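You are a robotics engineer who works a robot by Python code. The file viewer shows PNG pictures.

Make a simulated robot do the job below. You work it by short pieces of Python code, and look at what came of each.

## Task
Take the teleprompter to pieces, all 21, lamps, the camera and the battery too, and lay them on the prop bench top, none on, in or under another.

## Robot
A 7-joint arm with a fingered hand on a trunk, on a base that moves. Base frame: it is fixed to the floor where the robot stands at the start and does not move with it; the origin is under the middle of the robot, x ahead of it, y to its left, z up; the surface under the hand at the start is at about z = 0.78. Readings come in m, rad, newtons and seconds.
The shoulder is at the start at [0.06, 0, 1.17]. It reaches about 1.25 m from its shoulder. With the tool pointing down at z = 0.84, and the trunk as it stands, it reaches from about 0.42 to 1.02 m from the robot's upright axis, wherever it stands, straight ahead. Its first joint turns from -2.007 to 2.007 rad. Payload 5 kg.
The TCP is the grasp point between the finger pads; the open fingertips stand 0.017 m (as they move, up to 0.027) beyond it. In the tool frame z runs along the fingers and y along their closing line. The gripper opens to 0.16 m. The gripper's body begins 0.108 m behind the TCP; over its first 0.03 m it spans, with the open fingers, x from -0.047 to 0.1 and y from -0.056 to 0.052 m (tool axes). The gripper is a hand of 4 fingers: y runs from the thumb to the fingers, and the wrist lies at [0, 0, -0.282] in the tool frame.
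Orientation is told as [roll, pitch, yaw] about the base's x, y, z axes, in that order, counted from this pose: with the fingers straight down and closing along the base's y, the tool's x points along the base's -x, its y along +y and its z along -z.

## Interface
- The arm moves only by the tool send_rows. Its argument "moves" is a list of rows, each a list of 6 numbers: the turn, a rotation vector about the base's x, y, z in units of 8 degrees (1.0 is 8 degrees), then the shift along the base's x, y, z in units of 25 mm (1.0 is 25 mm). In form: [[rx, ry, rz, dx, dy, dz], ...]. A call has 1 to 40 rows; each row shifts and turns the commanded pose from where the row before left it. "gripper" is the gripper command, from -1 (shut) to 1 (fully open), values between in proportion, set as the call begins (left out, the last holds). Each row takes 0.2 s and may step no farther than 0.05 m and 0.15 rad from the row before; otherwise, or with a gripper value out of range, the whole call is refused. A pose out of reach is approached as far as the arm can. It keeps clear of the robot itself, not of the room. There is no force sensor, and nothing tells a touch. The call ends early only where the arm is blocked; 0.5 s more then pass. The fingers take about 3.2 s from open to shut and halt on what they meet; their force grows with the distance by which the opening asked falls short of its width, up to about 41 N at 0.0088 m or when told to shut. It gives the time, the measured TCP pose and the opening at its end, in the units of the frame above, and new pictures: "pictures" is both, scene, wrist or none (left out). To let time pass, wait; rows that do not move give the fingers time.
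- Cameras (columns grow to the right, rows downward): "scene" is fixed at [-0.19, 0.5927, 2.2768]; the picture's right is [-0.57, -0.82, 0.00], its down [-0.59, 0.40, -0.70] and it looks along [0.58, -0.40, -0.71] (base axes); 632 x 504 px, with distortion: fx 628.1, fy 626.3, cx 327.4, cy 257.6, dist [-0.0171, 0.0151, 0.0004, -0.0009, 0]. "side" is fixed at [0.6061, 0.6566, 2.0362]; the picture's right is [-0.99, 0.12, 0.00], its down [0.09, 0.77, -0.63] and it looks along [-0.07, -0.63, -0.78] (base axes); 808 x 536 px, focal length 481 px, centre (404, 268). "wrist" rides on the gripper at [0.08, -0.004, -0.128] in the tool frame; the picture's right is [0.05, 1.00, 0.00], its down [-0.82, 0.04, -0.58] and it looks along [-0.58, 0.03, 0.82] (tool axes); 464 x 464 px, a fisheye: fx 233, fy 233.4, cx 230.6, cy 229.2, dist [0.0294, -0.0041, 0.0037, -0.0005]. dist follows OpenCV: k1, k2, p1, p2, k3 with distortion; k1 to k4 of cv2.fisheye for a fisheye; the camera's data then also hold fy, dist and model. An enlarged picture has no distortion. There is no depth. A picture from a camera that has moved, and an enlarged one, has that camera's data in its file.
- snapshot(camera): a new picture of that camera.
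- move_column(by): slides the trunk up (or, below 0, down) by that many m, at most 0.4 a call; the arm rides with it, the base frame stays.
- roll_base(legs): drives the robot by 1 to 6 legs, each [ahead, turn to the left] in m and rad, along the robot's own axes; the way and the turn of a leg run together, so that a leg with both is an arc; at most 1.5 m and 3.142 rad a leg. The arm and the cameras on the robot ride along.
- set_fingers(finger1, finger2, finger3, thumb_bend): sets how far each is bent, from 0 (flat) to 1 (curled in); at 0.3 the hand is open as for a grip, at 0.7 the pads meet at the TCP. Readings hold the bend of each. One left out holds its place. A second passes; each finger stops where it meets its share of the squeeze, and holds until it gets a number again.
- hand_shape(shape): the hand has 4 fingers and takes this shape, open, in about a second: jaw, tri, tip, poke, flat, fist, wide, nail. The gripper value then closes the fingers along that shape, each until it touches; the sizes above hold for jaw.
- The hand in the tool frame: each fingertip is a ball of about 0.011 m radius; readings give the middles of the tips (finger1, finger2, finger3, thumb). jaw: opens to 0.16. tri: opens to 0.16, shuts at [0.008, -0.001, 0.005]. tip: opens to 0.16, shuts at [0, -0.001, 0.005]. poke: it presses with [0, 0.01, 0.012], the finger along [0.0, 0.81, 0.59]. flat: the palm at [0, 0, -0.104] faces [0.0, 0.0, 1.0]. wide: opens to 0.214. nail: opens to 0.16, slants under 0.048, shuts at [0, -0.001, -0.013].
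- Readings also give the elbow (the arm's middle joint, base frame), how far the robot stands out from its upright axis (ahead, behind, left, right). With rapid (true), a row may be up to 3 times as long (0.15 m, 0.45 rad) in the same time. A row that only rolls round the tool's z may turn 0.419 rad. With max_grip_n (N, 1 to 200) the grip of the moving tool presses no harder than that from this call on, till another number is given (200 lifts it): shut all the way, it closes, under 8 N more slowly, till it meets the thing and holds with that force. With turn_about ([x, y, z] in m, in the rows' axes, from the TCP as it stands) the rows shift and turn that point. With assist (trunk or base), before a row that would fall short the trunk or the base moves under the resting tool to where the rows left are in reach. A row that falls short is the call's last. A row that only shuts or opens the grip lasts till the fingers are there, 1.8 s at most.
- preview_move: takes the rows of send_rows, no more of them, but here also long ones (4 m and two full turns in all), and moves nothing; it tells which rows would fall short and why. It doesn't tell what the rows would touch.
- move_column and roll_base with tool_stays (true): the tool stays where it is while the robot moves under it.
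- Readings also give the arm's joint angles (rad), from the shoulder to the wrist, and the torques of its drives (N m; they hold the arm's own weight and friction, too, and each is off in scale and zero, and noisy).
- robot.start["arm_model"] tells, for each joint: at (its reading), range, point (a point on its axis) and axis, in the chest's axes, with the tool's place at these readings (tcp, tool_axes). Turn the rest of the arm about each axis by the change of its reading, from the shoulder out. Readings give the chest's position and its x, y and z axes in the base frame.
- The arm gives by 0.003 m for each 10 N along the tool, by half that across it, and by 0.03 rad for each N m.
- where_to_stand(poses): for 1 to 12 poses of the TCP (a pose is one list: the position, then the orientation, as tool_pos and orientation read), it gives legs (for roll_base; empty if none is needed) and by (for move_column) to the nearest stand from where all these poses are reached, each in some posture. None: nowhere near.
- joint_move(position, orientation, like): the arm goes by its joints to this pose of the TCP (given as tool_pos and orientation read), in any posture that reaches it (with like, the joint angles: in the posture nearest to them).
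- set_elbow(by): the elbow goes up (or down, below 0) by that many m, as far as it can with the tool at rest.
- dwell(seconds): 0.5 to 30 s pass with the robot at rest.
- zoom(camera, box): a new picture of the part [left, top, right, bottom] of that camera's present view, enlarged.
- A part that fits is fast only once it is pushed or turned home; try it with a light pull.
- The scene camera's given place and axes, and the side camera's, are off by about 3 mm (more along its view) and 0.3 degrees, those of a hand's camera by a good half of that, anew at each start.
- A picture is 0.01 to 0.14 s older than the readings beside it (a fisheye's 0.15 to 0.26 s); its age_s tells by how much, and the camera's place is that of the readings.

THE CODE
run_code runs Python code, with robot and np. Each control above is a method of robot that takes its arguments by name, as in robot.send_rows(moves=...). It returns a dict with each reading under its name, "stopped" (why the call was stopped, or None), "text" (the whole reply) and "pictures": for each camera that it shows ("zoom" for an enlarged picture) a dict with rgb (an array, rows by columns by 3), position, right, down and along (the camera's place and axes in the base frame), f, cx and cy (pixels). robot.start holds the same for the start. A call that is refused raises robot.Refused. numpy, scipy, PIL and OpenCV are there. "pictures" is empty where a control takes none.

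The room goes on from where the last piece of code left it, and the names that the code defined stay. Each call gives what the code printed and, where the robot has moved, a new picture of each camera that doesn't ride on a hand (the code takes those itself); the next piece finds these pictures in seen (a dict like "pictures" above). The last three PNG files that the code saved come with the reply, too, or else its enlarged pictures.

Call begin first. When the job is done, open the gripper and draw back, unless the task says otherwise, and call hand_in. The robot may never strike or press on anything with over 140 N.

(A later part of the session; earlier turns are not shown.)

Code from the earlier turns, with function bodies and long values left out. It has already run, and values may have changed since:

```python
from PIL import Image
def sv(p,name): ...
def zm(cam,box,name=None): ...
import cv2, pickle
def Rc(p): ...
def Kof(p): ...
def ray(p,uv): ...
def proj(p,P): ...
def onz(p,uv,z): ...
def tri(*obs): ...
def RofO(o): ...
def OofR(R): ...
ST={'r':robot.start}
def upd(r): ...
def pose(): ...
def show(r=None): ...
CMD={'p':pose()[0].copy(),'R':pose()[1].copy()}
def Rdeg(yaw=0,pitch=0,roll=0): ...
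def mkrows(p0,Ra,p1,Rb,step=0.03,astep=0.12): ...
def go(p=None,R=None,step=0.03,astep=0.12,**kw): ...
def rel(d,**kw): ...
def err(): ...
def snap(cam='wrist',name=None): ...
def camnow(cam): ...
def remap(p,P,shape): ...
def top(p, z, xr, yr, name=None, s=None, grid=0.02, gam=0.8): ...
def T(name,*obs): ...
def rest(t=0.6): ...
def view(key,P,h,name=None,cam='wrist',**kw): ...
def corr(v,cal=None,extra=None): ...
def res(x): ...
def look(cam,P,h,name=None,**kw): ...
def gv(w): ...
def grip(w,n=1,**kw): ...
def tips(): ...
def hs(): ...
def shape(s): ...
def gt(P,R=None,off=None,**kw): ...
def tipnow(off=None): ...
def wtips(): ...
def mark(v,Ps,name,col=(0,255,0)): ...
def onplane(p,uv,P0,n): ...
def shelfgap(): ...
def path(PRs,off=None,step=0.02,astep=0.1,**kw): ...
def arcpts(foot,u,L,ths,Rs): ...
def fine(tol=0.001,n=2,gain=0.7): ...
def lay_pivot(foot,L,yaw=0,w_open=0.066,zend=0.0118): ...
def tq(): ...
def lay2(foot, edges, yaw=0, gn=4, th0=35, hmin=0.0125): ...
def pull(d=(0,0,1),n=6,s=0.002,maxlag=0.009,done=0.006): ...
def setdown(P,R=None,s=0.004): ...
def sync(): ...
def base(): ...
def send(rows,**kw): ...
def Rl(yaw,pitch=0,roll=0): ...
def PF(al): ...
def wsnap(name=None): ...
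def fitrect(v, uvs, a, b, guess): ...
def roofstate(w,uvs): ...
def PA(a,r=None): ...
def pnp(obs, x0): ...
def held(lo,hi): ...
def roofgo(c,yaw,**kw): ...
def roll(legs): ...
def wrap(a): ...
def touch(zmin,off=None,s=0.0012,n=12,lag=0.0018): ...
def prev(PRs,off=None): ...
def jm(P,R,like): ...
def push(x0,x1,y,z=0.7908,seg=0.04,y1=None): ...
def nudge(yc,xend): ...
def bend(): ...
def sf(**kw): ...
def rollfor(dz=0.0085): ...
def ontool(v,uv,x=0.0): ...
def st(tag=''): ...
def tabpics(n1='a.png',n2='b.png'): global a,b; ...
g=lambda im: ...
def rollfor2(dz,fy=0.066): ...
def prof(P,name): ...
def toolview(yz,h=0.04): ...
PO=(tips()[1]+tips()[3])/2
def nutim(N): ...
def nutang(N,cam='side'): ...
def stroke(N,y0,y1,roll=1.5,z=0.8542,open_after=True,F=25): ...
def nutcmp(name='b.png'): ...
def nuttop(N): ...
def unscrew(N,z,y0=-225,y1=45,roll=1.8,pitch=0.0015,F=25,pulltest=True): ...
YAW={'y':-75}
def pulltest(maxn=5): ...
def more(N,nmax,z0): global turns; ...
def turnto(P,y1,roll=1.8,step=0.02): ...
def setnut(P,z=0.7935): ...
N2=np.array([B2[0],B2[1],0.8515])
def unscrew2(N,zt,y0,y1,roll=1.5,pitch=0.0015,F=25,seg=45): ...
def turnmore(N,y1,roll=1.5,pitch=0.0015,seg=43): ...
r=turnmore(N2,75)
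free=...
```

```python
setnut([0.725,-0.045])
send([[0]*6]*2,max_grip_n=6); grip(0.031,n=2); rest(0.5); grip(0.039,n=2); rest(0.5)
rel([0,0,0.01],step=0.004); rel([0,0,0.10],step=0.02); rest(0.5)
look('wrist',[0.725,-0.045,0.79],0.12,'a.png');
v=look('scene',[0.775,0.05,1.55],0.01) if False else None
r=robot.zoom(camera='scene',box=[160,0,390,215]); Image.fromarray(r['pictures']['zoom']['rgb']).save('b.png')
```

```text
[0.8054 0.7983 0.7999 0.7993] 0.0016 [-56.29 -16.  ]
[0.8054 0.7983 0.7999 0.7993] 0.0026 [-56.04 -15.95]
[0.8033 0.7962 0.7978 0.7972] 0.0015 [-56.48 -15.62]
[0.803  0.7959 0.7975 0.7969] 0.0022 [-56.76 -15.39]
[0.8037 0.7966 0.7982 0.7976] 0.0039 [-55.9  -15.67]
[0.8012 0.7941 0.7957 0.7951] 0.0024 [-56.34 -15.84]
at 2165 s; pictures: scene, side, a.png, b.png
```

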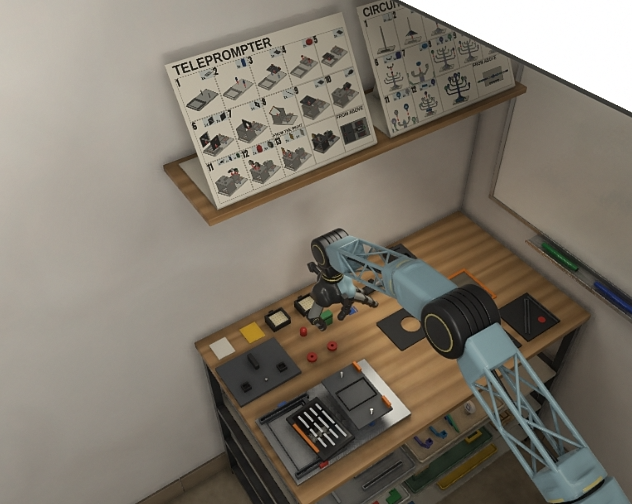

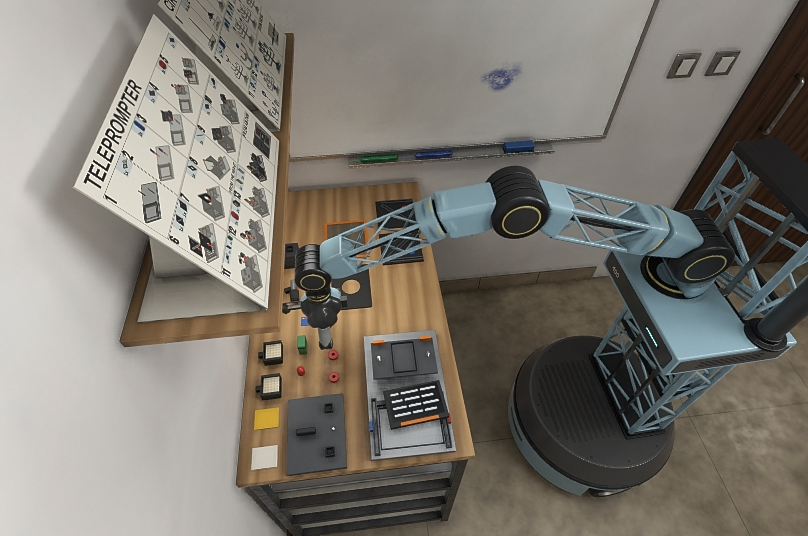

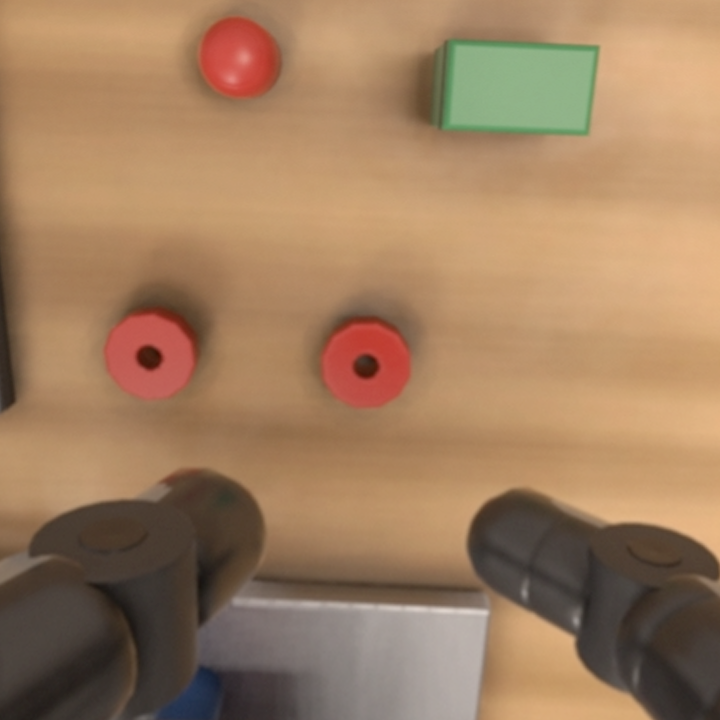

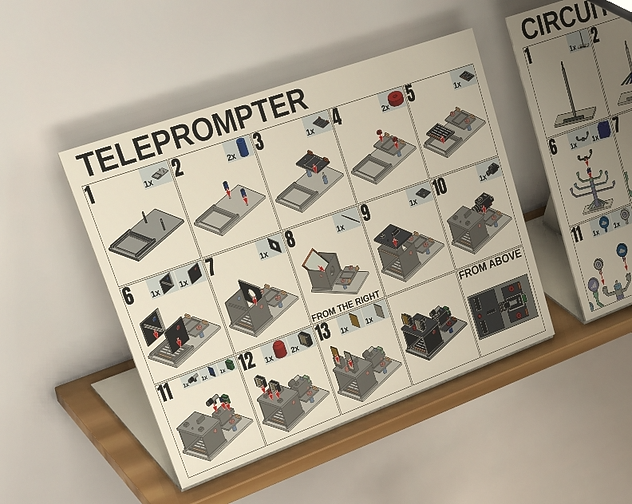

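```python
turnto([0.62,-0.02,0.95],-90,roll=0); turnto([0.53,-0.05,0.98],0,roll=0); shape('jaw'); rest(0.5); show()
print(base())
print({k:v for k,v in ST['r'].items() if k not in('text','pictures')})
print(robot.where_to_stand(poses=[[0.862,-0.625,0.80,0,0,0],[0.862,-0.625,0.9,0,0,0],[0.526,0.015,0.84,0,0,0],[0.505,0.145,0.82,0,0,0]])['text'])
```

```text
t 2173.3 pos [ 0.5285 -0.0498  0.9859] ori [ 0.1 -0.1 -0.2] w 0.1601 stop None q [ 0.6   0.78  0.77  1.66 -0.64  0.97 -1.13]
[-0.2347 -0.0234  0.037 ]
{'stopped': None, 'clock': 2173.3, 'tool_pos': [0.5285, -0.0498, 0.9859], 'orientation': [0.001, -0.001, -0.003], 'gripper_width': 0.1601, 'shape': 'jaw', 'bend': [0.3, 0.3, 0.3, 0.27], 'fingertips': [[0.0305, 0.0911, 0.0068], [-0.0002, 0.0908, 0.0052], [-0.0303, 0.0911, 0.0059], [0.0004, -0.0934, 0.0038]], 'joint angles': [0.595, 0.782, 0.768, 1.662, -0.639, 0.967, -1.127], 'joint torques': [1.03, -40.42, 9.14, -12.75, 0.02, -0.4, 0.1], 'elbow': [0.1569, -0.1934, 1.4999], 'trunk travel left (down, up)': [-0.525, 0.465], 'robot x, y, heading': [-0.2347, -0.0234, 0.037], 'stands out': [0.828, 0.31, 0.35, 0.35], 'chest position': [-0.2355, -0.025, 1.1691], 'chest axes': [[0.9994, 0.035, -0.0001], [-0.035, 0.9994, 0.0], [0.0001, 0.0, 1.0]]}
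legs: [[0.0, -1.03], [0.4373, 0.0], [0.0, 1.03]]
by: -0.2
at 2173 s; pictures: scene, side
```

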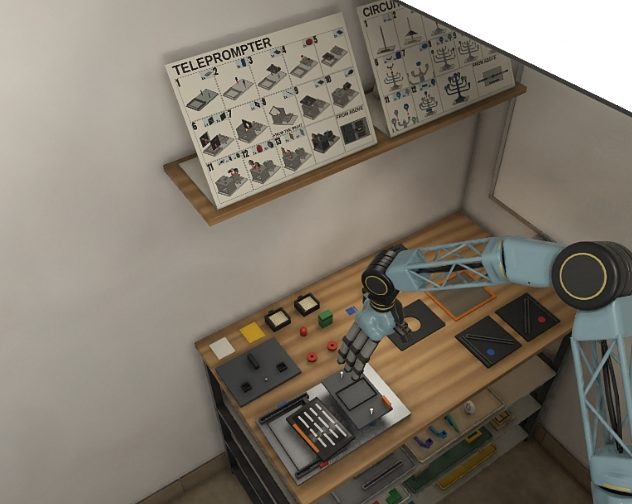

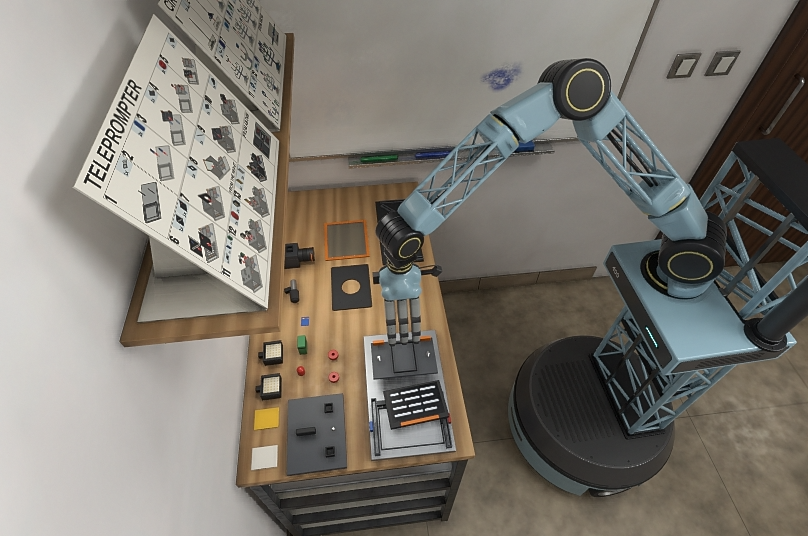

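```python
r=upd(robot.set_elbow(by=0.1)); print(r['stopped'],r['elbow']); sync()
r=upd(robot.roll_base(legs=[[0,-0.948],[0.345,0],[0,0.86]],tool_stays=True)); sync(); print(r['stopped'],base(),r['elbow']); show()
```

```text
None [0.1584, -0.1035, 1.5348]
stopped in leg 2: the robot was blocked; the commanded pose is now the measured one [-0.2204 -0.0473 -0.935 ] [0.1683, -0.1926, 1.516]
t 2186.3 pos [ 0.5297 -0.0494  0.9868] ori [-0.1  0.1 -0.2] w 0.1601 stop stopped in leg 2: the robot was blocked; the commanded pose is now the measured one q [-0.6   0.74  0.59  1.63 -0.48  0.92 -1.14]
at 2186 s; pictures: scene, side
```

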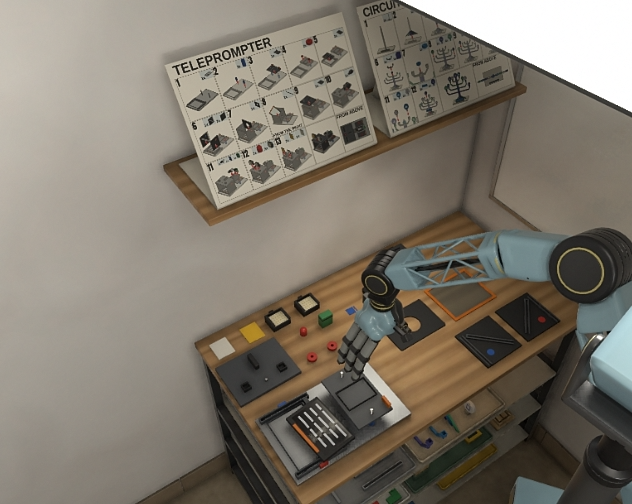

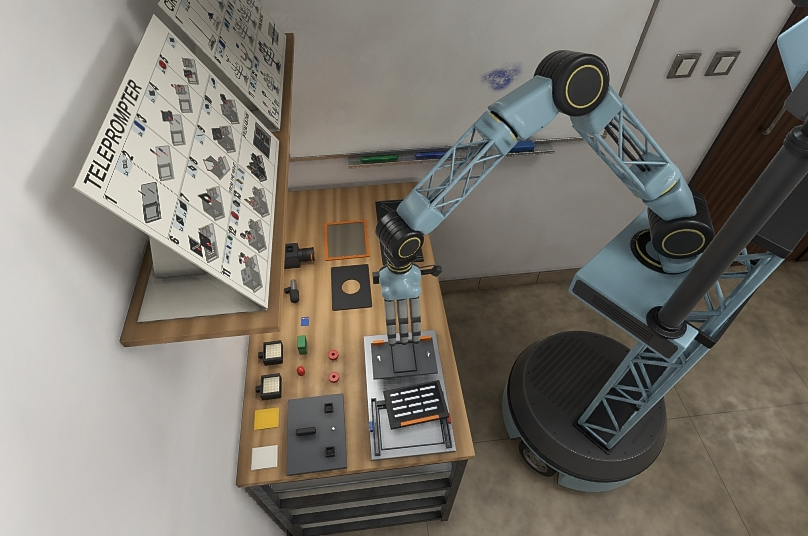

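```python
print(r['text'])
z=robot.zoom(camera='side',box=[430,200,730,500]); Image.fromarray((255*(z['pictures']['zoom']['rgb']/255.)**0.6).astype(np.uint8)).save('a.png')
```

```text
clock: 2186.3
tool_pos: [0.5297, -0.0494, 0.9868]
orientation: [-0.001, 0.001, -0.003]
gripper_width: 0.1601
shape: jaw
bend: [0.3, 0.3, 0.3, 0.27]
fingertips: [[0.0305, 0.0911, 0.0068], [-0.0002, 0.0908, 0.0052], [-0.03, 0.0915, 0.0065], [0.0004, -0.0934, 0.0038]]
joint angles: [-0.602, 0.737, 0.586, 1.634, -0.485, 0.923, -1.14]
joint torques: [1.38, -43.45, 7.18, -14.25, 0.02, -0.36, 0.0]
elbow: [0.1683, -0.1926, 1.516]
trunk travel left (down, up): [-0.525, 0.465]
robot x, y, heading: [-0.2204, -0.0473, -0.935]
stands out: [0.538, 0.31, 0.697, 0.35]
chest position: [-0.2186, -0.0488, 1.1707]
chest axes: [[0.5905, -0.8071, 0.0008], [0.8071, 0.5905, -0.0005], [-0.0001, 0.001, 1.0]]
stopped in leg 2: the robot was blocked; the commanded pose is now the measured one
at 2186 s; pictures: a.png
```

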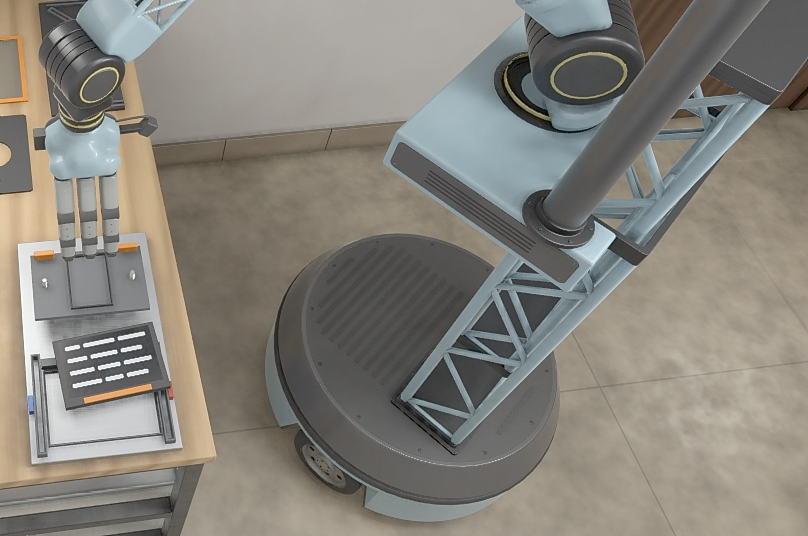

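```python
go([0.45,-0.2,1.03],Rl(0,0,0),step=0.03); go([0.30,-0.42,1.03],Rl(150-180,0,0),step=0.03); rest(0.5); show(); print(ST['r']['elbow'])
r=robot.snapshot(camera='wrist'); im=r['pictures']['wrist']['rgb']; Image.fromarray((255*(im/255.)**0.7).astype(np.uint8)).resize((928,928),Image.BICUBIC).save('a.png')
look('wrist',[0.0,-0.35,0.0],0.5,'b.png');
```

```text
Traceback (most recent call last):
  File "code201", line 1, in <module>
    go([0.45,-0.2,1.03],Rl(0,0,0),step=0.03); go([0.30,-0.42,1.03],Rl(150-180,0,0),step=0.03); rest(0.5); show(); print(ST['r']['elbow'])
    ~~^^^^^^^^^^^^^^^^^^^^^^^^^^^^^^^^^^^^^^
  File "code7", line 19, in go
    return send(rows,**kw)
  File "code41", line 8, in send
    sync(); raise RuntimeError('STOPPED %s %s'%(r['stopped'],bad))
            ^^^^^^^^^^^^^^^^^^^^^^^^^^^^^^^^^^^^^^^^^^^^^^^^^^^^^^
RuntimeError: STOPPED stopped in row 1: the arm was blocked; the commanded pose is now the measured one []
at 2187 s; pictures: scene, side
```

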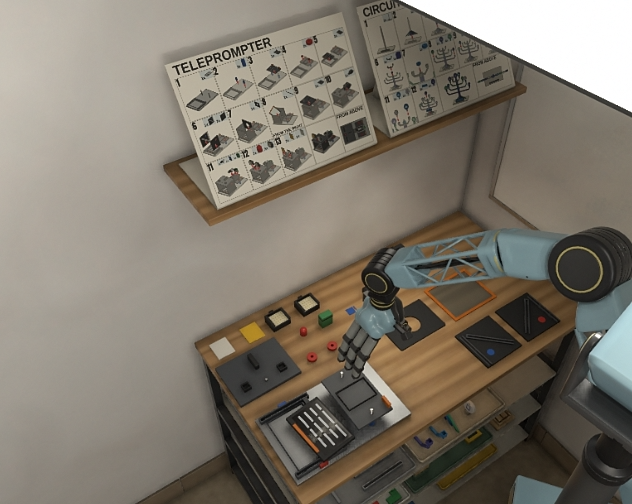

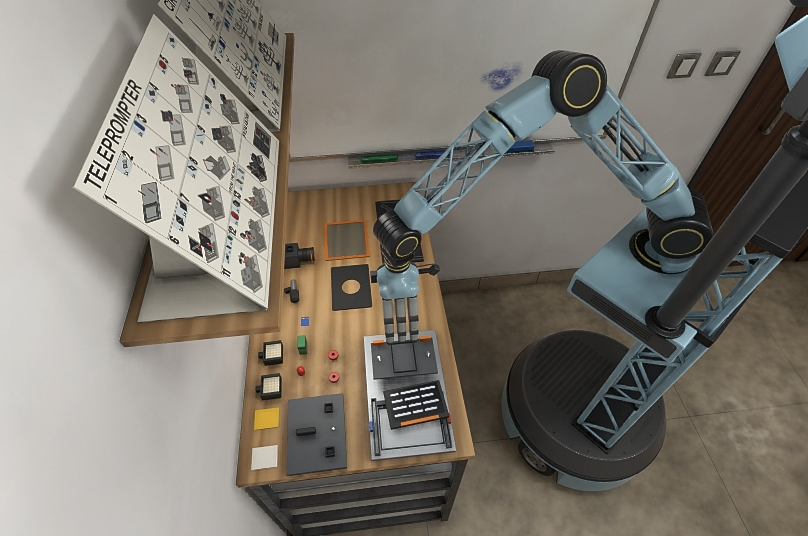

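```python
print(ST['r']['text'])
rest(1.0); print(ST['r']['text'])
```

```text
clock: 2186.9
tool_pos: [0.5331, -0.055, 0.9874]
orientation: [-0.001, -0.001, -0.002]
gripper_width: 0.1601
shape: jaw
bend: [0.3, 0.3, 0.3, 0.27]
fingertips: [[0.0305, 0.0911, 0.0068], [-0.0002, 0.0908, 0.0052], [-0.03, 0.0915, 0.0065], [0.0004, -0.0934, 0.0038]]
joint angles: [-0.602, 0.735, 0.586, 1.634, -0.485, 0.923, -1.14]
joint torques: [1.25, -41.71, 7.09, -13.45, -0.02, -0.39, 0.03]
elbow: [0.1708, -0.1976, 1.5167]
joints allow a turn about the tool's z of: [5.236, -2.269]
trunk travel left (down, up): [-0.525, 0.465]
robot x, y, heading: [-0.2132, -0.0543, -0.94]
stands out: [0.538, 0.31, 0.697, 0.35]
chest position: [-0.2144, -0.0532, 1.17]
chest axes: [[0.5911, -0.8066, 0.0009], [0.8066, 0.5911, -0.0007], [0.0001, 0.0011, 1.0]]
stopped in row 1: the arm was blocked; the commanded pose is now the measured one
clock: 2187.9
tool_pos: [0.5332, -0.0551, 0.9875]
orientation: [-0.001, -0.001, -0.002]
gripper_width: 0.1601
shape: jaw
bend: [0.3, 0.3, 0.3, 0.27]
fingertips: [[0.0305, 0.0911, 0.0068], [-0.0002, 0.0908, 0.0052], [-0.03, 0.0915, 0.0065], [0.0004, -0.0934, 0.0038]]
joint angles: [-0.602, 0.735, 0.586, 1.634, -0.485, 0.923, -1.14]
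joint torques: [1.11, -41.42, 6.84, -13.77, -0.06, -0.39, -0.02]
elbow: [0.1708, -0.1976, 1.5167]
trunk travel left (down, up): [-0.525, 0.465]
robot x, y, heading: [-0.2131, -0.0544, -0.94]
stands out: [0.538, 0.31, 0.697, 0.35]
chest position: [-0.2142, -0.0532, 1.17]
chest axes: [[0.591, -0.8066, 0.0009], [0.8066, 0.591, -0.0008], [0.0002, 0.0012, 1.0]]
at 2188 s; pictures: scene, side
```

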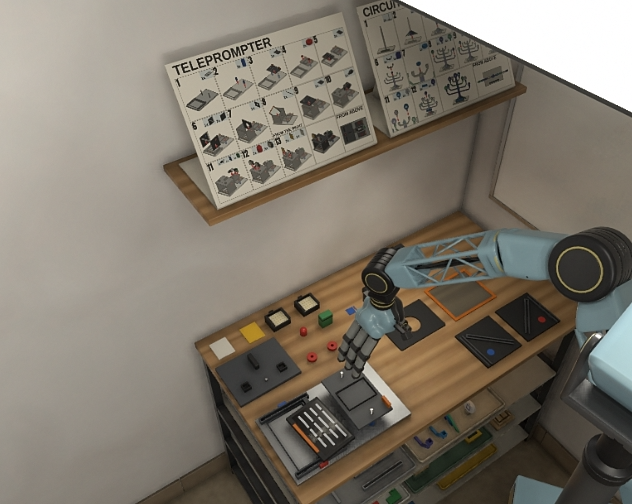

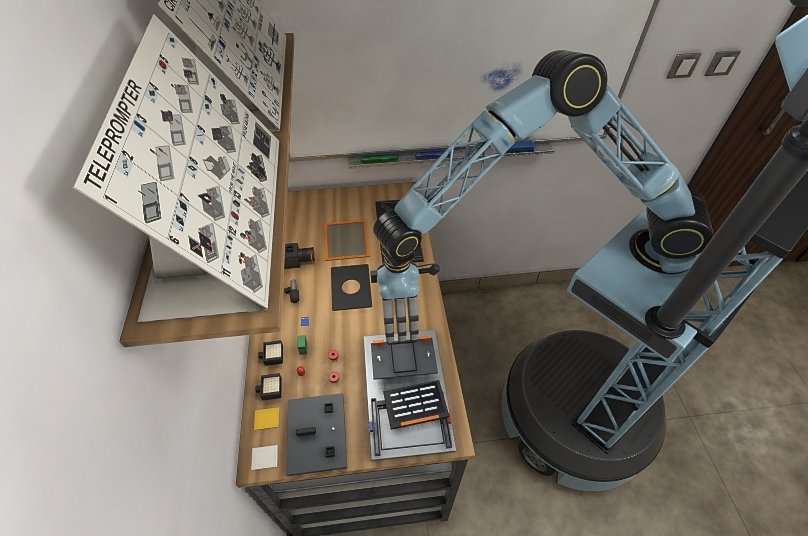

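```python
sync()
try:
    rel([0,0,0.005]); rest(0.5); show(); print(base(),tq(),err())
    rel([0,0,0.02],step=0.01); rest(0.5); show(); print(base(),tq(),err())
except RuntimeError as e: print(e); print(ST['r']['text'])
```

```text
t 2189.0 pos [ 0.5327 -0.0534  0.9905] ori [-0.1 -0.1 -0.1] w 0.1601 stop None q [-0.6   0.73  0.59  1.63 -0.48  0.93 -1.14]
[-0.2131 -0.0544 -0.94  ] [  0.82 -41.15   7.01 -13.82  -0.04  -0.34   0.  ] (array([-0.0005,  0.0017, -0.002 ]), array([0., 0., 0.]))
t 2190.4 pos [ 0.534  -0.054   1.0119] ori [-0.2  0.1 -0.2] w 0.1601 stop None q [-0.59  0.71  0.6   1.62 -0.47  0.96 -1.15]
[-0.2131 -0.0544 -0.94  ] [  0.84 -40.87   7.1  -14.08  -0.04  -0.34   0.05] (array([ 0.0008,  0.0011, -0.0006]), array([-0.11,  0.11, -0.06]))
at 2190 s; pictures: scene, side
```

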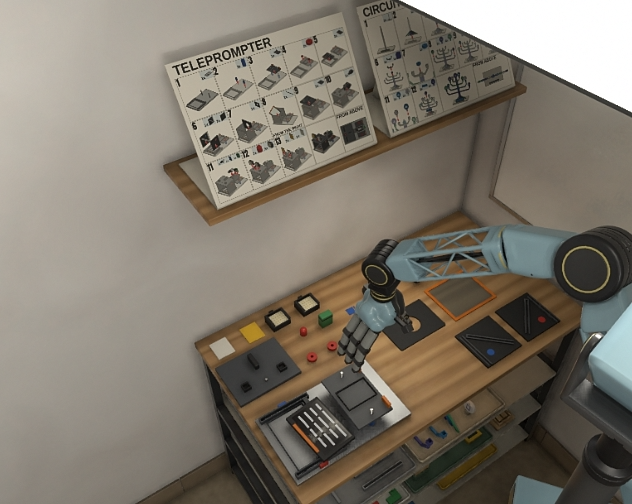

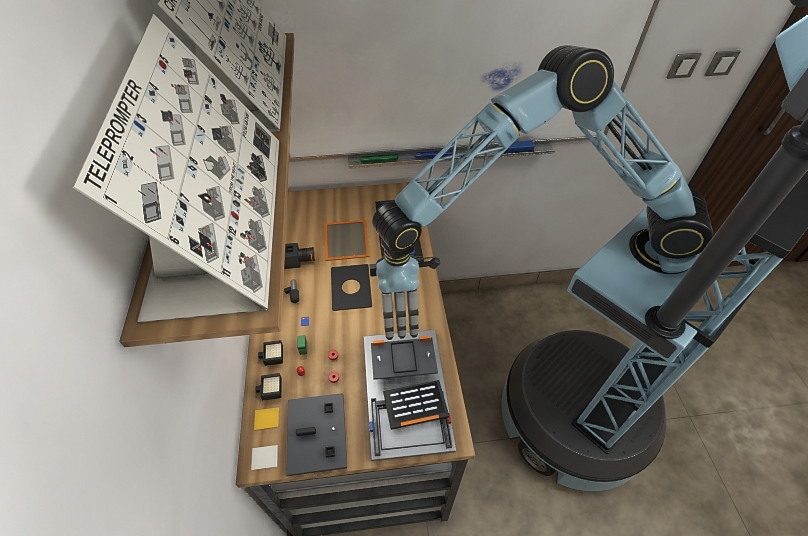

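```python
go([0.45,-0.2,1.03],Rl(0,0,0),step=0.02); go([0.30,-0.42,1.03],Rl(-30,0,0),step=0.02); rest(0.5); show(); print(ST['r']['elbow'],base())
r=robot.snapshot(camera='wrist'); im=r['pictures']['wrist']['rgb']; Image.fromarray((255*(im/255.)**0.7).astype(np.uint8)).resize((928,928),Image.BICUBIC).save('a.png')
```

```text
t 2196.2 pos [ 0.3011 -0.4196  1.0296] ori [  0.1  -0.2 -29.7] w 0.1601 stop None q [ 0.06  0.43  0.5   2.   -0.29  0.78 -1.38]
[-0.0342, -0.2959, 1.6083] [-0.2131 -0.0544 -0.94  ]
at 2196 s; pictures: scene, side, a.png
```

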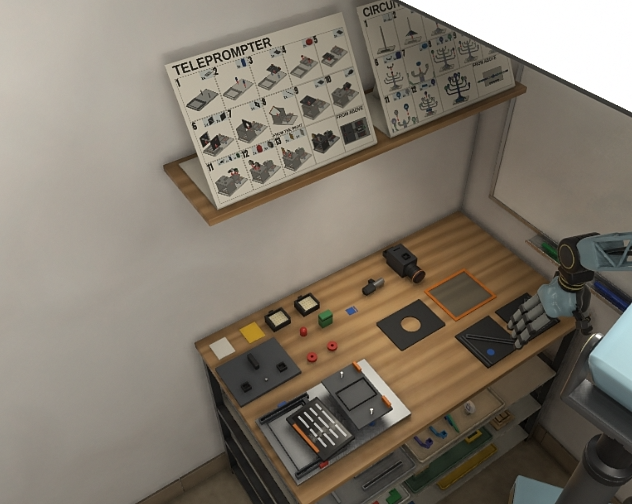

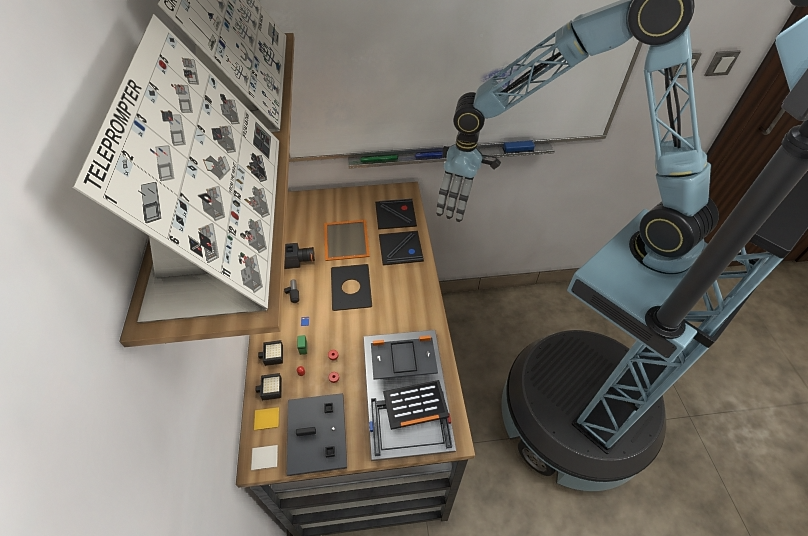

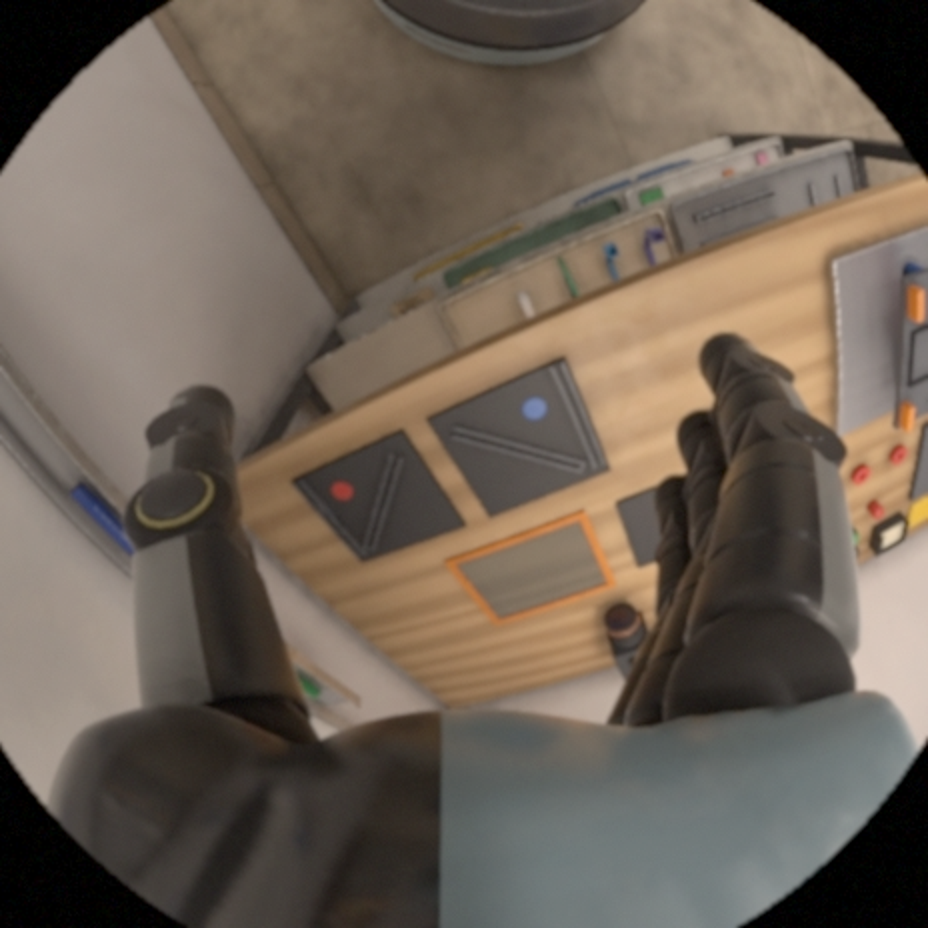

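```python
go([0.36,-0.10,1.05],Rl(0,0,0),step=0.025); rest(0.5)
roll([[0.08,0]]); rest(0.5); print(base()); show()
roll([[0.22,0]]); rest(0.5); print(base()); show()
```

```text
stopped in leg 1: the robot was blocked; the commanded pose is now the measured one [-0.2128 -0.0548 -0.938 ]
Traceback (most recent call last):
  File "code205", line 2, in <module>
    roll([[0.08,0]]); rest(0.5); print(base()); show()
    ~~~~^^^^^^^^^^^^
  File "code58", line 4, in roll
    if r['stopped']: raise RuntimeError(r['text'])
                     ^^^^^^^^^^^^^^^^^^^^^^^^^^^^^
RuntimeError: clock: 2202.4
tool_pos: [0.3615, -0.0959, 1.0489]
orientation: [-0.003, -0.001, 0.0]
gripper_width: 0.1601
shape: jaw
bend: [0.3, 0.3, 0.3, 0.27]
fingertips: [[0.0305, 0.0911, 0.0068], [-0.0002, 0.0908, 0.0052], [-0.03, 0.0915, 0.0065], [0.0004, -0.0934, 0.0038]]
joint angles: [-0.34, 0.384, 0.719, 2.075, -0.353, 0.803, -1.237]
joint torques: [0.74, -27.36, 4.27, -13.29, 0.02, -0.4, 0.03]
elbow: [0.0175, -0.2025, 1.619]
trunk travel left (down, up): [-0.525, 0.465]
robot x, y, heading: [-0.2128, -0.0548, -0.938]
stands out: [0.471, 0.31, 0.533, 0.35]
chest position: [-0.2143, -0.0535, 1.1695]
chest axes: [[0.5914, -0.8064, 0.0012], [0.8064, 0.5914, -0.0006], [-0.0002, 0.0013, 1.0]]
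stopped in leg 1: the robot was blocked; the commanded pose is now the measured one
at 2202 s; pictures: scene, side
```

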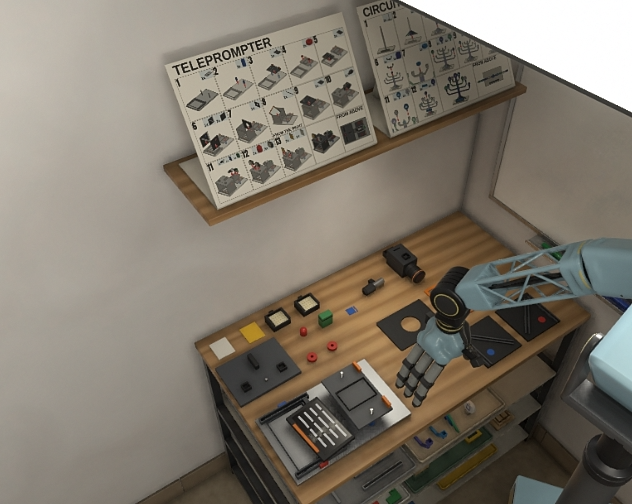

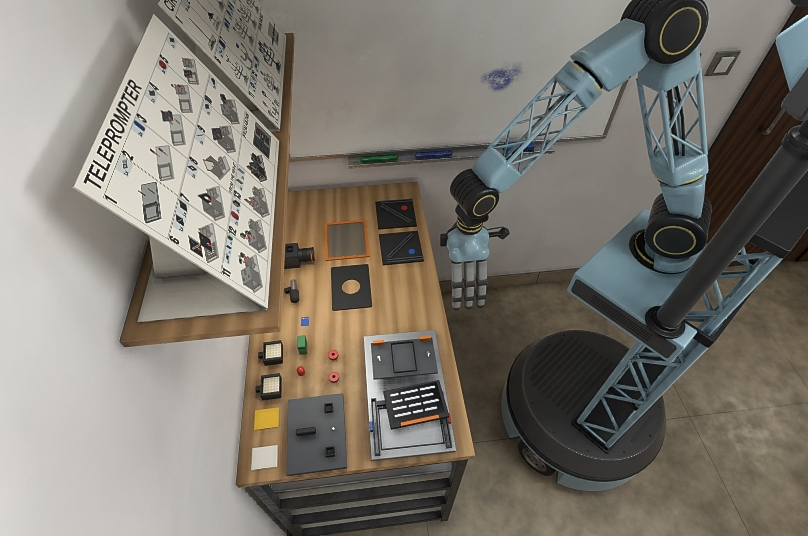

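```python
try: roll([[-0.03,0]])
except RuntimeError as e: print(e)
rest(1.0); print(base(), ST['r']['chest axes'])
z=robot.zoom(camera='side',box=[508,0,808,300]); Image.fromarray((255*(z['pictures']['zoom']['rgb']/255.)**0.6).astype(np.uint8)).save('a.png')
print(robot.start['text'][:3000])
```

```text
None [-0.2338 -0.0283 -0.939 ]
[-0.2337 -0.0284 -0.939 ] [[0.5917, -0.8061, -0.0001], [0.8061, 0.5917, -0.0002], [0.0002, 0.0001, 1.0]]
clock: 0.0
tool_pos: [0.6337, 0.0729, 1.1656]
orientation: [-0.002, -0.001, 0.001]
gripper_width: 0.1599
shape: jaw
bend: [0.3, 0.3, 0.3, 0.3]
fingertips: [[0.0299, 0.0899, 0.0071], [-0.0002, 0.0899, 0.007], [-0.0302, 0.0903, 0.0067], [0.001, -0.0924, 0.0051]]
joint angles: [0.112, 0.248, 0.281, 1.866, -0.08, 1.038, -1.368]
joint torques: [0.96, -28.28, 0.98, -15.83, -0.02, -0.38, 0.03]
elbow: [0.2212, -0.0068, 1.6423]
trunk travel left (down, up): [-0.525, 0.465]
robot x, y, heading: [0.0011, -0.0017, 0.008]
stands out: [0.692, 0.31, 0.35, 0.35]
chest position: [-0.0005, -0.0014, 1.1695]
chest axes: [[1.0, 0.0, -0.0001], [0.0, 1.0, -0.0001], [0.0001, 0.0001, 1.0]]
at 2205 s; pictures: scene, side, a.png
```

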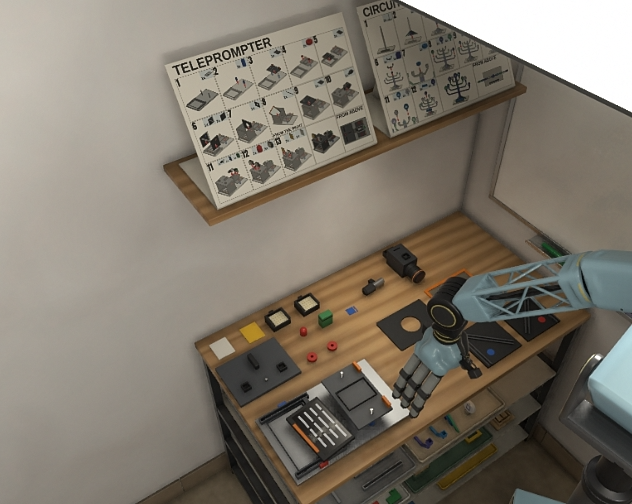

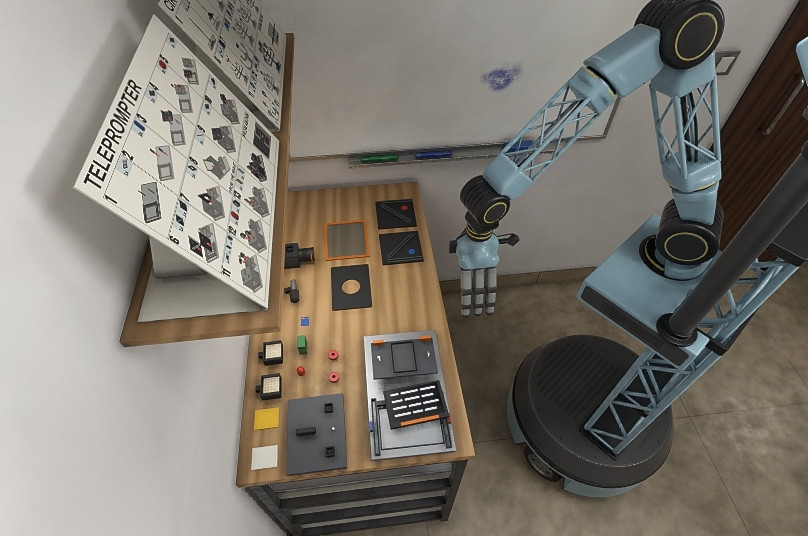

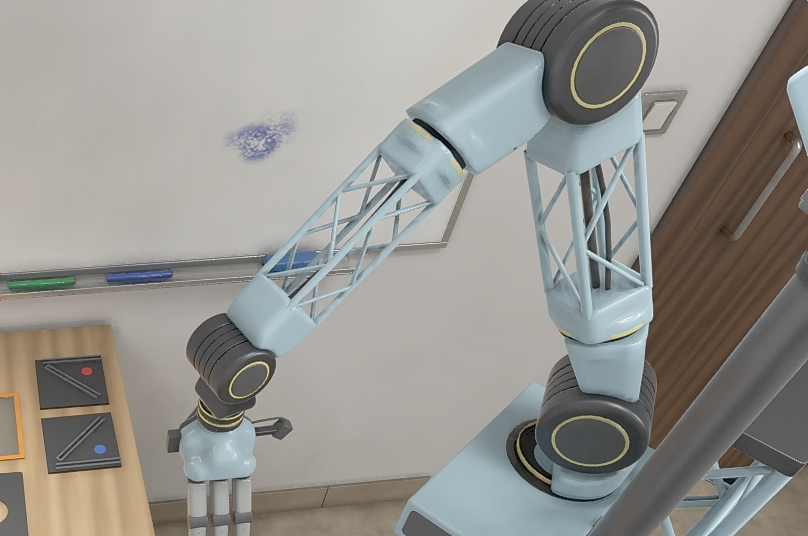

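```python
b=base(); print(robot.start['arm_model'])
PR=[]
for a in np.linspace(-0.3,-1.75,7):
    PR.append(([b[0]+0.55*np.cos(a),b[1]+0.55*np.sin(a),1.05],Rl(np.degrees(a)+ (20+ (-a-0.3)/1.45*70),0,0)))
print([ (np.round(p,2).tolist()) for p,_ in PR])
```

```text
{'at': [0.11118, 0.24714, 0.2803, 1.86576, -0.08011, 1.03917, -1.36904], 'range': [[-1.95477, 1.95477], [-0.31416, 2.70526], [-2.56563, 2.56563], [0.03491, 2.56563], [-2.86234, 2.86234], [-2.00713, 2.00713], [-3.00197, 3.00197]], 'point': [[0.0599, -0.0001, -0.0999], [0.0599, -0.0001, 0.0001], [0.0963, -0.0042, 0.1453], [0.2226, -0.0063, 0.474], [0.3692, 0.0201, 0.4364], [0.6339, 0.0741, 0.2776], [0.634, 0.074, 0.2076]], 'axis': [[0.0001, 0.0001, -1.0], [0.111, 0.9938, 0.0001], [0.243, -0.0272, 0.9696], [-0.16, 0.9848, 0.0678], [0.8448, 0.1721, -0.5066], [-0.2003, 0.9797, -0.0012], [0.0006, -0.0011, -1.0]], 'slides': [False, False, False, False, False, False, False], 'tcp': [0.6341, 0.0738, -0.0041], 'tool_axes': [[-1.0, 0.0, -0.0006], [0.0, 1.0, -0.0011], [0.0006, -0.0011, -1.0]]}
[[0.29, -0.19, 1.05], [0.24, -0.31, 1.05], [0.16, -0.42, 1.05], [0.05, -0.5, 1.05], [-0.07, -0.55, 1.05], [-0.2, -0.58, 1.05], [-0.33, -0.57, 1.05]]
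at 2205 s; pictures: none, as the robot has not moved
```

```python
path(PR,step=0.025); rest(0.5); show(); print(ST['r']['elbow'])
r=robot.snapshot(camera='wrist'); im=r['pictures']['wrist']['rgb']; Image.fromarray((255*(im/255.)**0.7).astype(np.uint8)).resize((928,928),Image.BICUBIC).save('a.png')
```

```text
t 2214.4 pos [-0.3322 -0.5682  1.0559] ori [ -0.1   0.  -10. ] w 0.1601 stop None q [ 1.43  0.28  0.6   2.14 -0.23  0.77 -3.02]
[-0.3047, -0.22, 1.6382]
at 2214 s; pictures: scene, side, a.png
```

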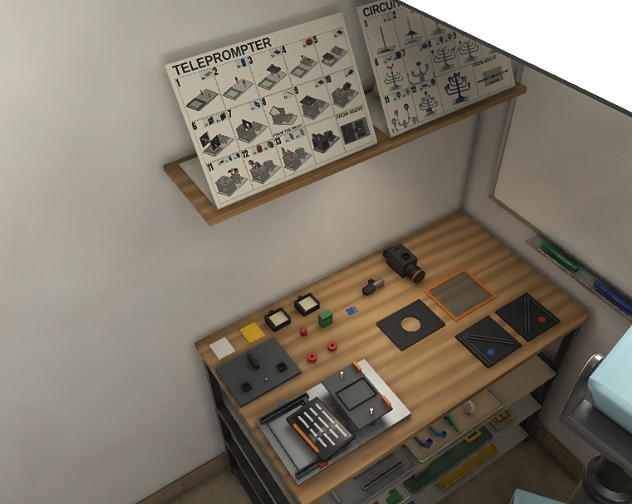

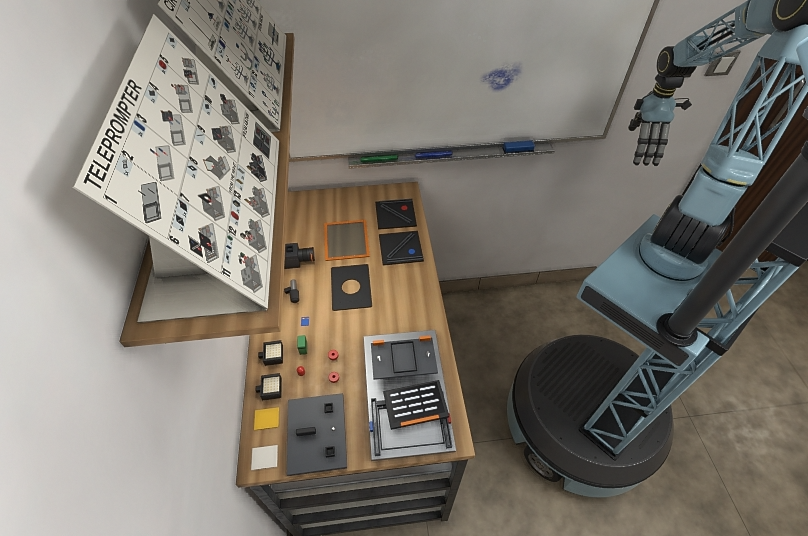

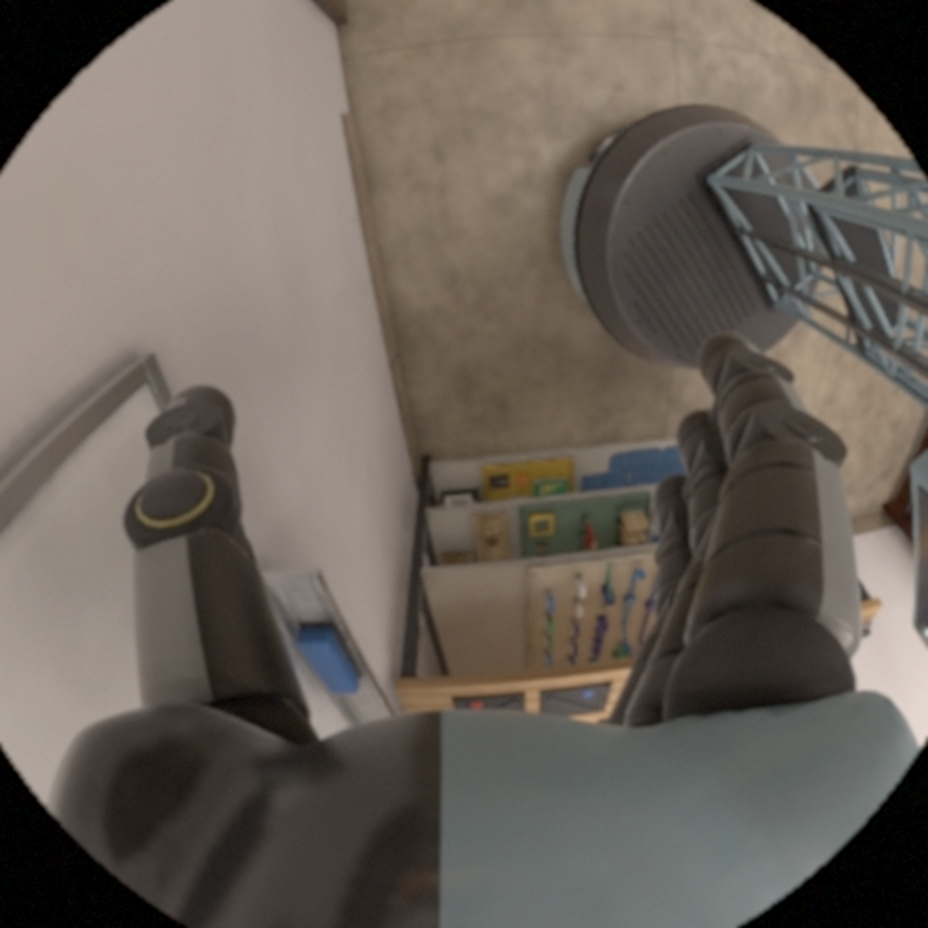

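```python
W=np.array([0,0,-0.282])
wp=np.array([-0.22,-0.55,1.30])
for sgn in (1,-1):
    R=Rl(0,sgn*90,0); print(sgn,R[:,2].round(2),R[:,0].round(2))
sg=1 if Rl(0,90,0)[0,2]>0 else -1
PR2=[(wp,Rl(0,0,0))]+[(wp,Rl(a/90*15,sg*a,0)) for a in (30,60,90)]
prev(PR2,off=W)
```

```text
1 [-1.  0. -0.] [-0.  0.  1.]
-1 [ 1.  0. -0.] [-0.  0. -1.]
4 every row is in reach
fingertips at the last pose, as now bent (base frame): [[0.036, -0.387, 1.27], [0.035, -0.387, 1.3], [0.036, -0.387, 1.33], [0.081, -0.566, 1.301]]
at 2214 s; pictures: scene, side
```

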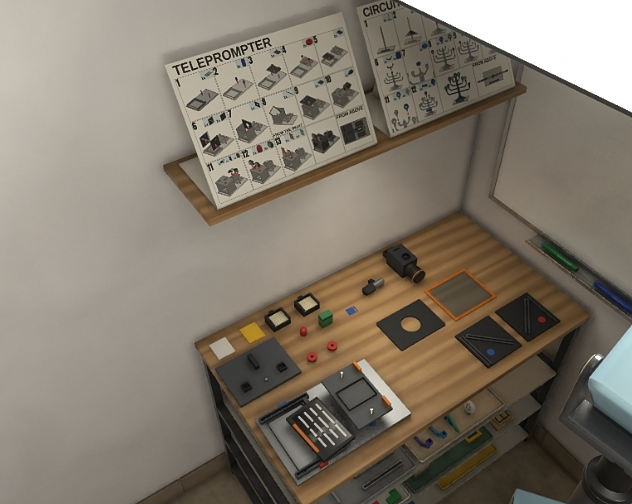

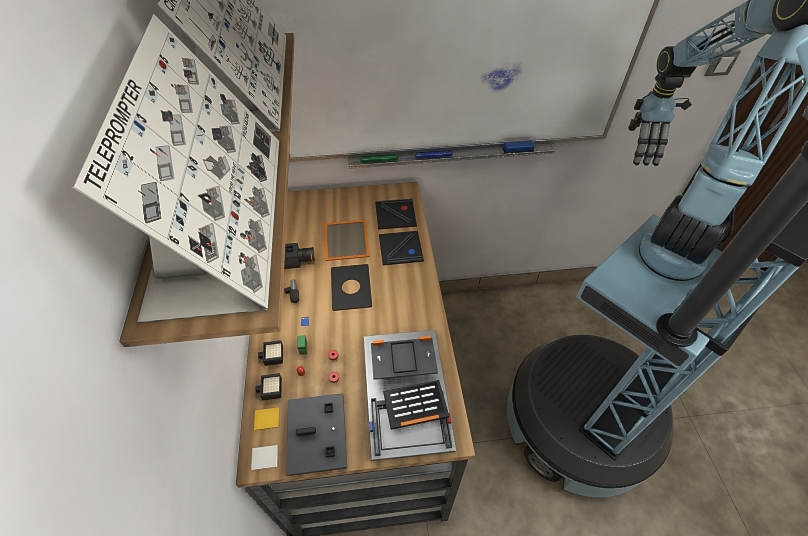

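```python
path(PR2,off=W,step=0.025,astep=0.08); rest(0.5); show(); print(ST['r']['elbow'])
r=robot.snapshot(camera='wrist'); up1=r['pictures']['wrist']; im=up1['rgb']; Image.fromarray((255*(im[::-1,::-1]/255.)**0.8).astype(np.uint8)).resize((928,928),Image.BICUBIC).save('a.png')
```

```text
t 2220.5 pos [ 0.0544 -0.4768  1.3002] ori [-117.2  -89.9  132. ] w 0.1601 stop None q [ 1.68  1.66  1.95  2.25 -0.28  0.69 -2.58]
[-0.6084, -0.3623, 1.1372]
at 2220 s; pictures: scene, side, a.png
```

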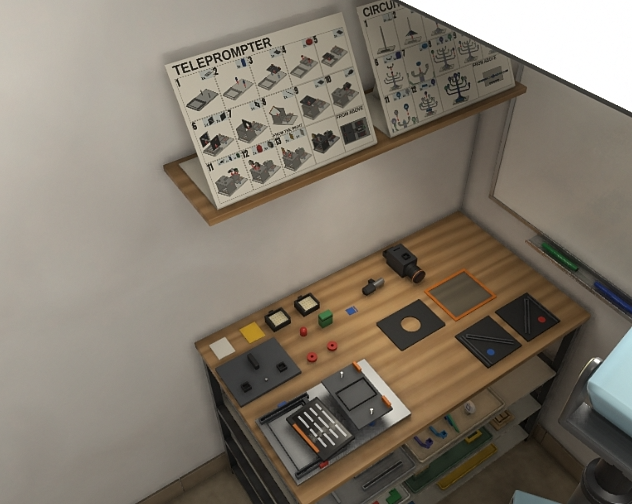

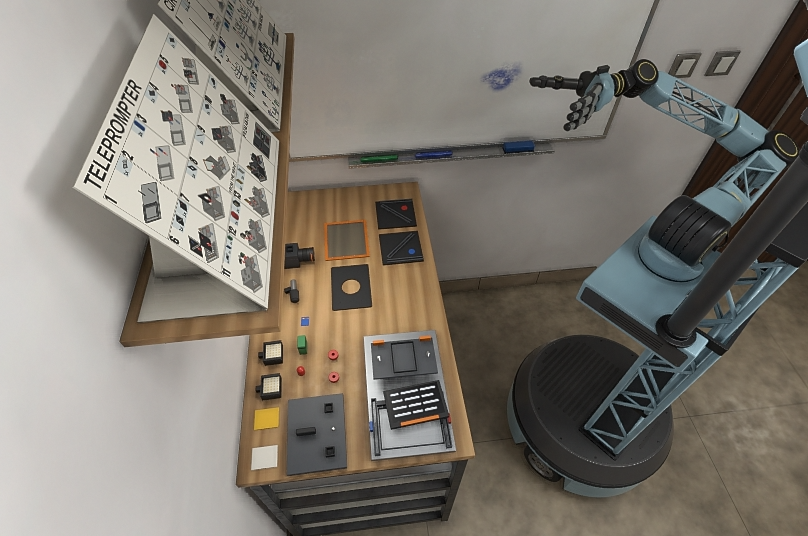

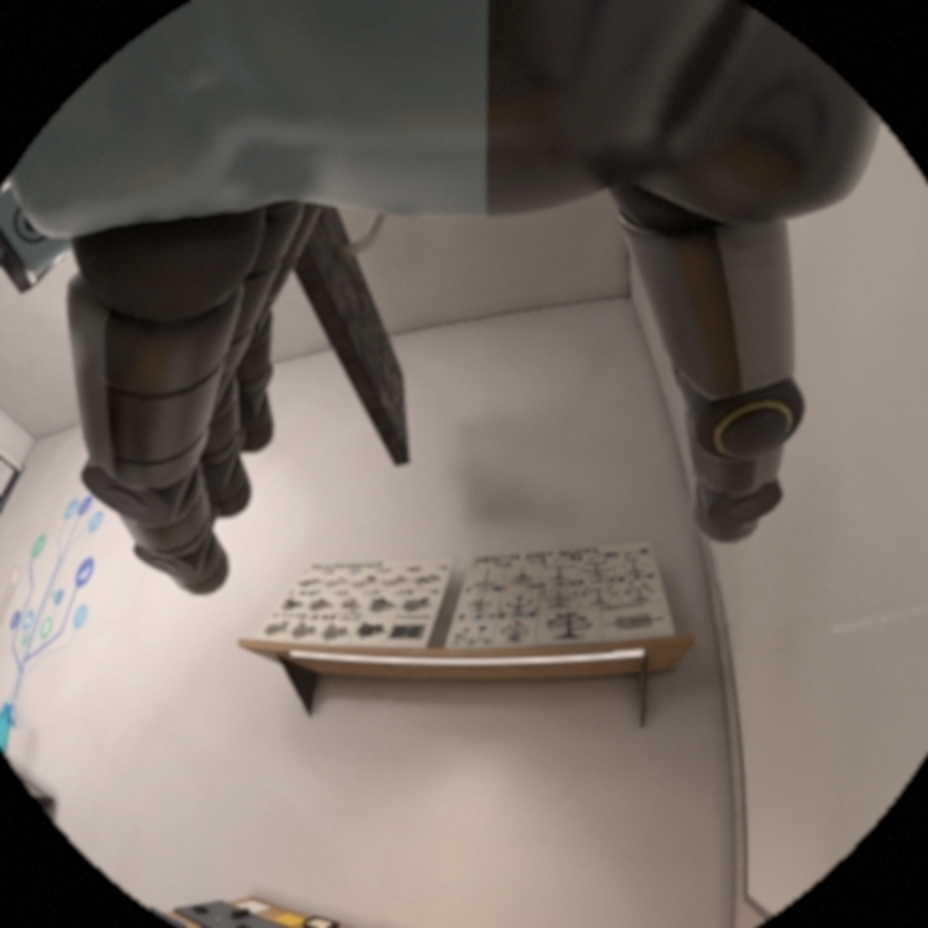

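```python
def fray(p,uv):
    K=np.array([[p['f'],0,p['cx']],[0,p.get('fy',p['f']),p['cy']],[0,0,1.]]); D=np.array(p['dist'][:4],float)
    x=cv2.fisheye.undistortPoints(np.array([[uv]],float),K,D)[0,0]
    return np.array(p['along'])+x[0]*np.array(p['right'])+x[1]*np.array(p['down'])
for nm,(u,v) in dict(endL=(395,463),endR=(410,461),endTop=(403,372)).items():
    d=fray(up1,(463.5-u/2,463.5-v/2)); P=np.array(up1['position']); print(nm,(P+d*(0.99-P[0])/d[0]).round(3))
path([(wp,Rl(a/90*15,sg*a,0)) for a in (60,30,0)],off=W,step=0.025,astep=0.08); rest(0.5); show(); print(ST['r']['elbow'])
```

```text
endL [0.99  0.04  2.057]
endR [ 0.99  -0.01   2.058]
endTop [0.99  0.076 2.48 ]
t 2225.7 pos [-0.2198 -0.5476  1.0191] ori [-0.1  0.3  0.2] w 0.1601 stop None q [ 1.79  0.73  1.42  2.26 -0.92  0.99 -2.31]
[-0.4914, -0.2531, 1.5334]
at 2226 s; pictures: scene, side
```

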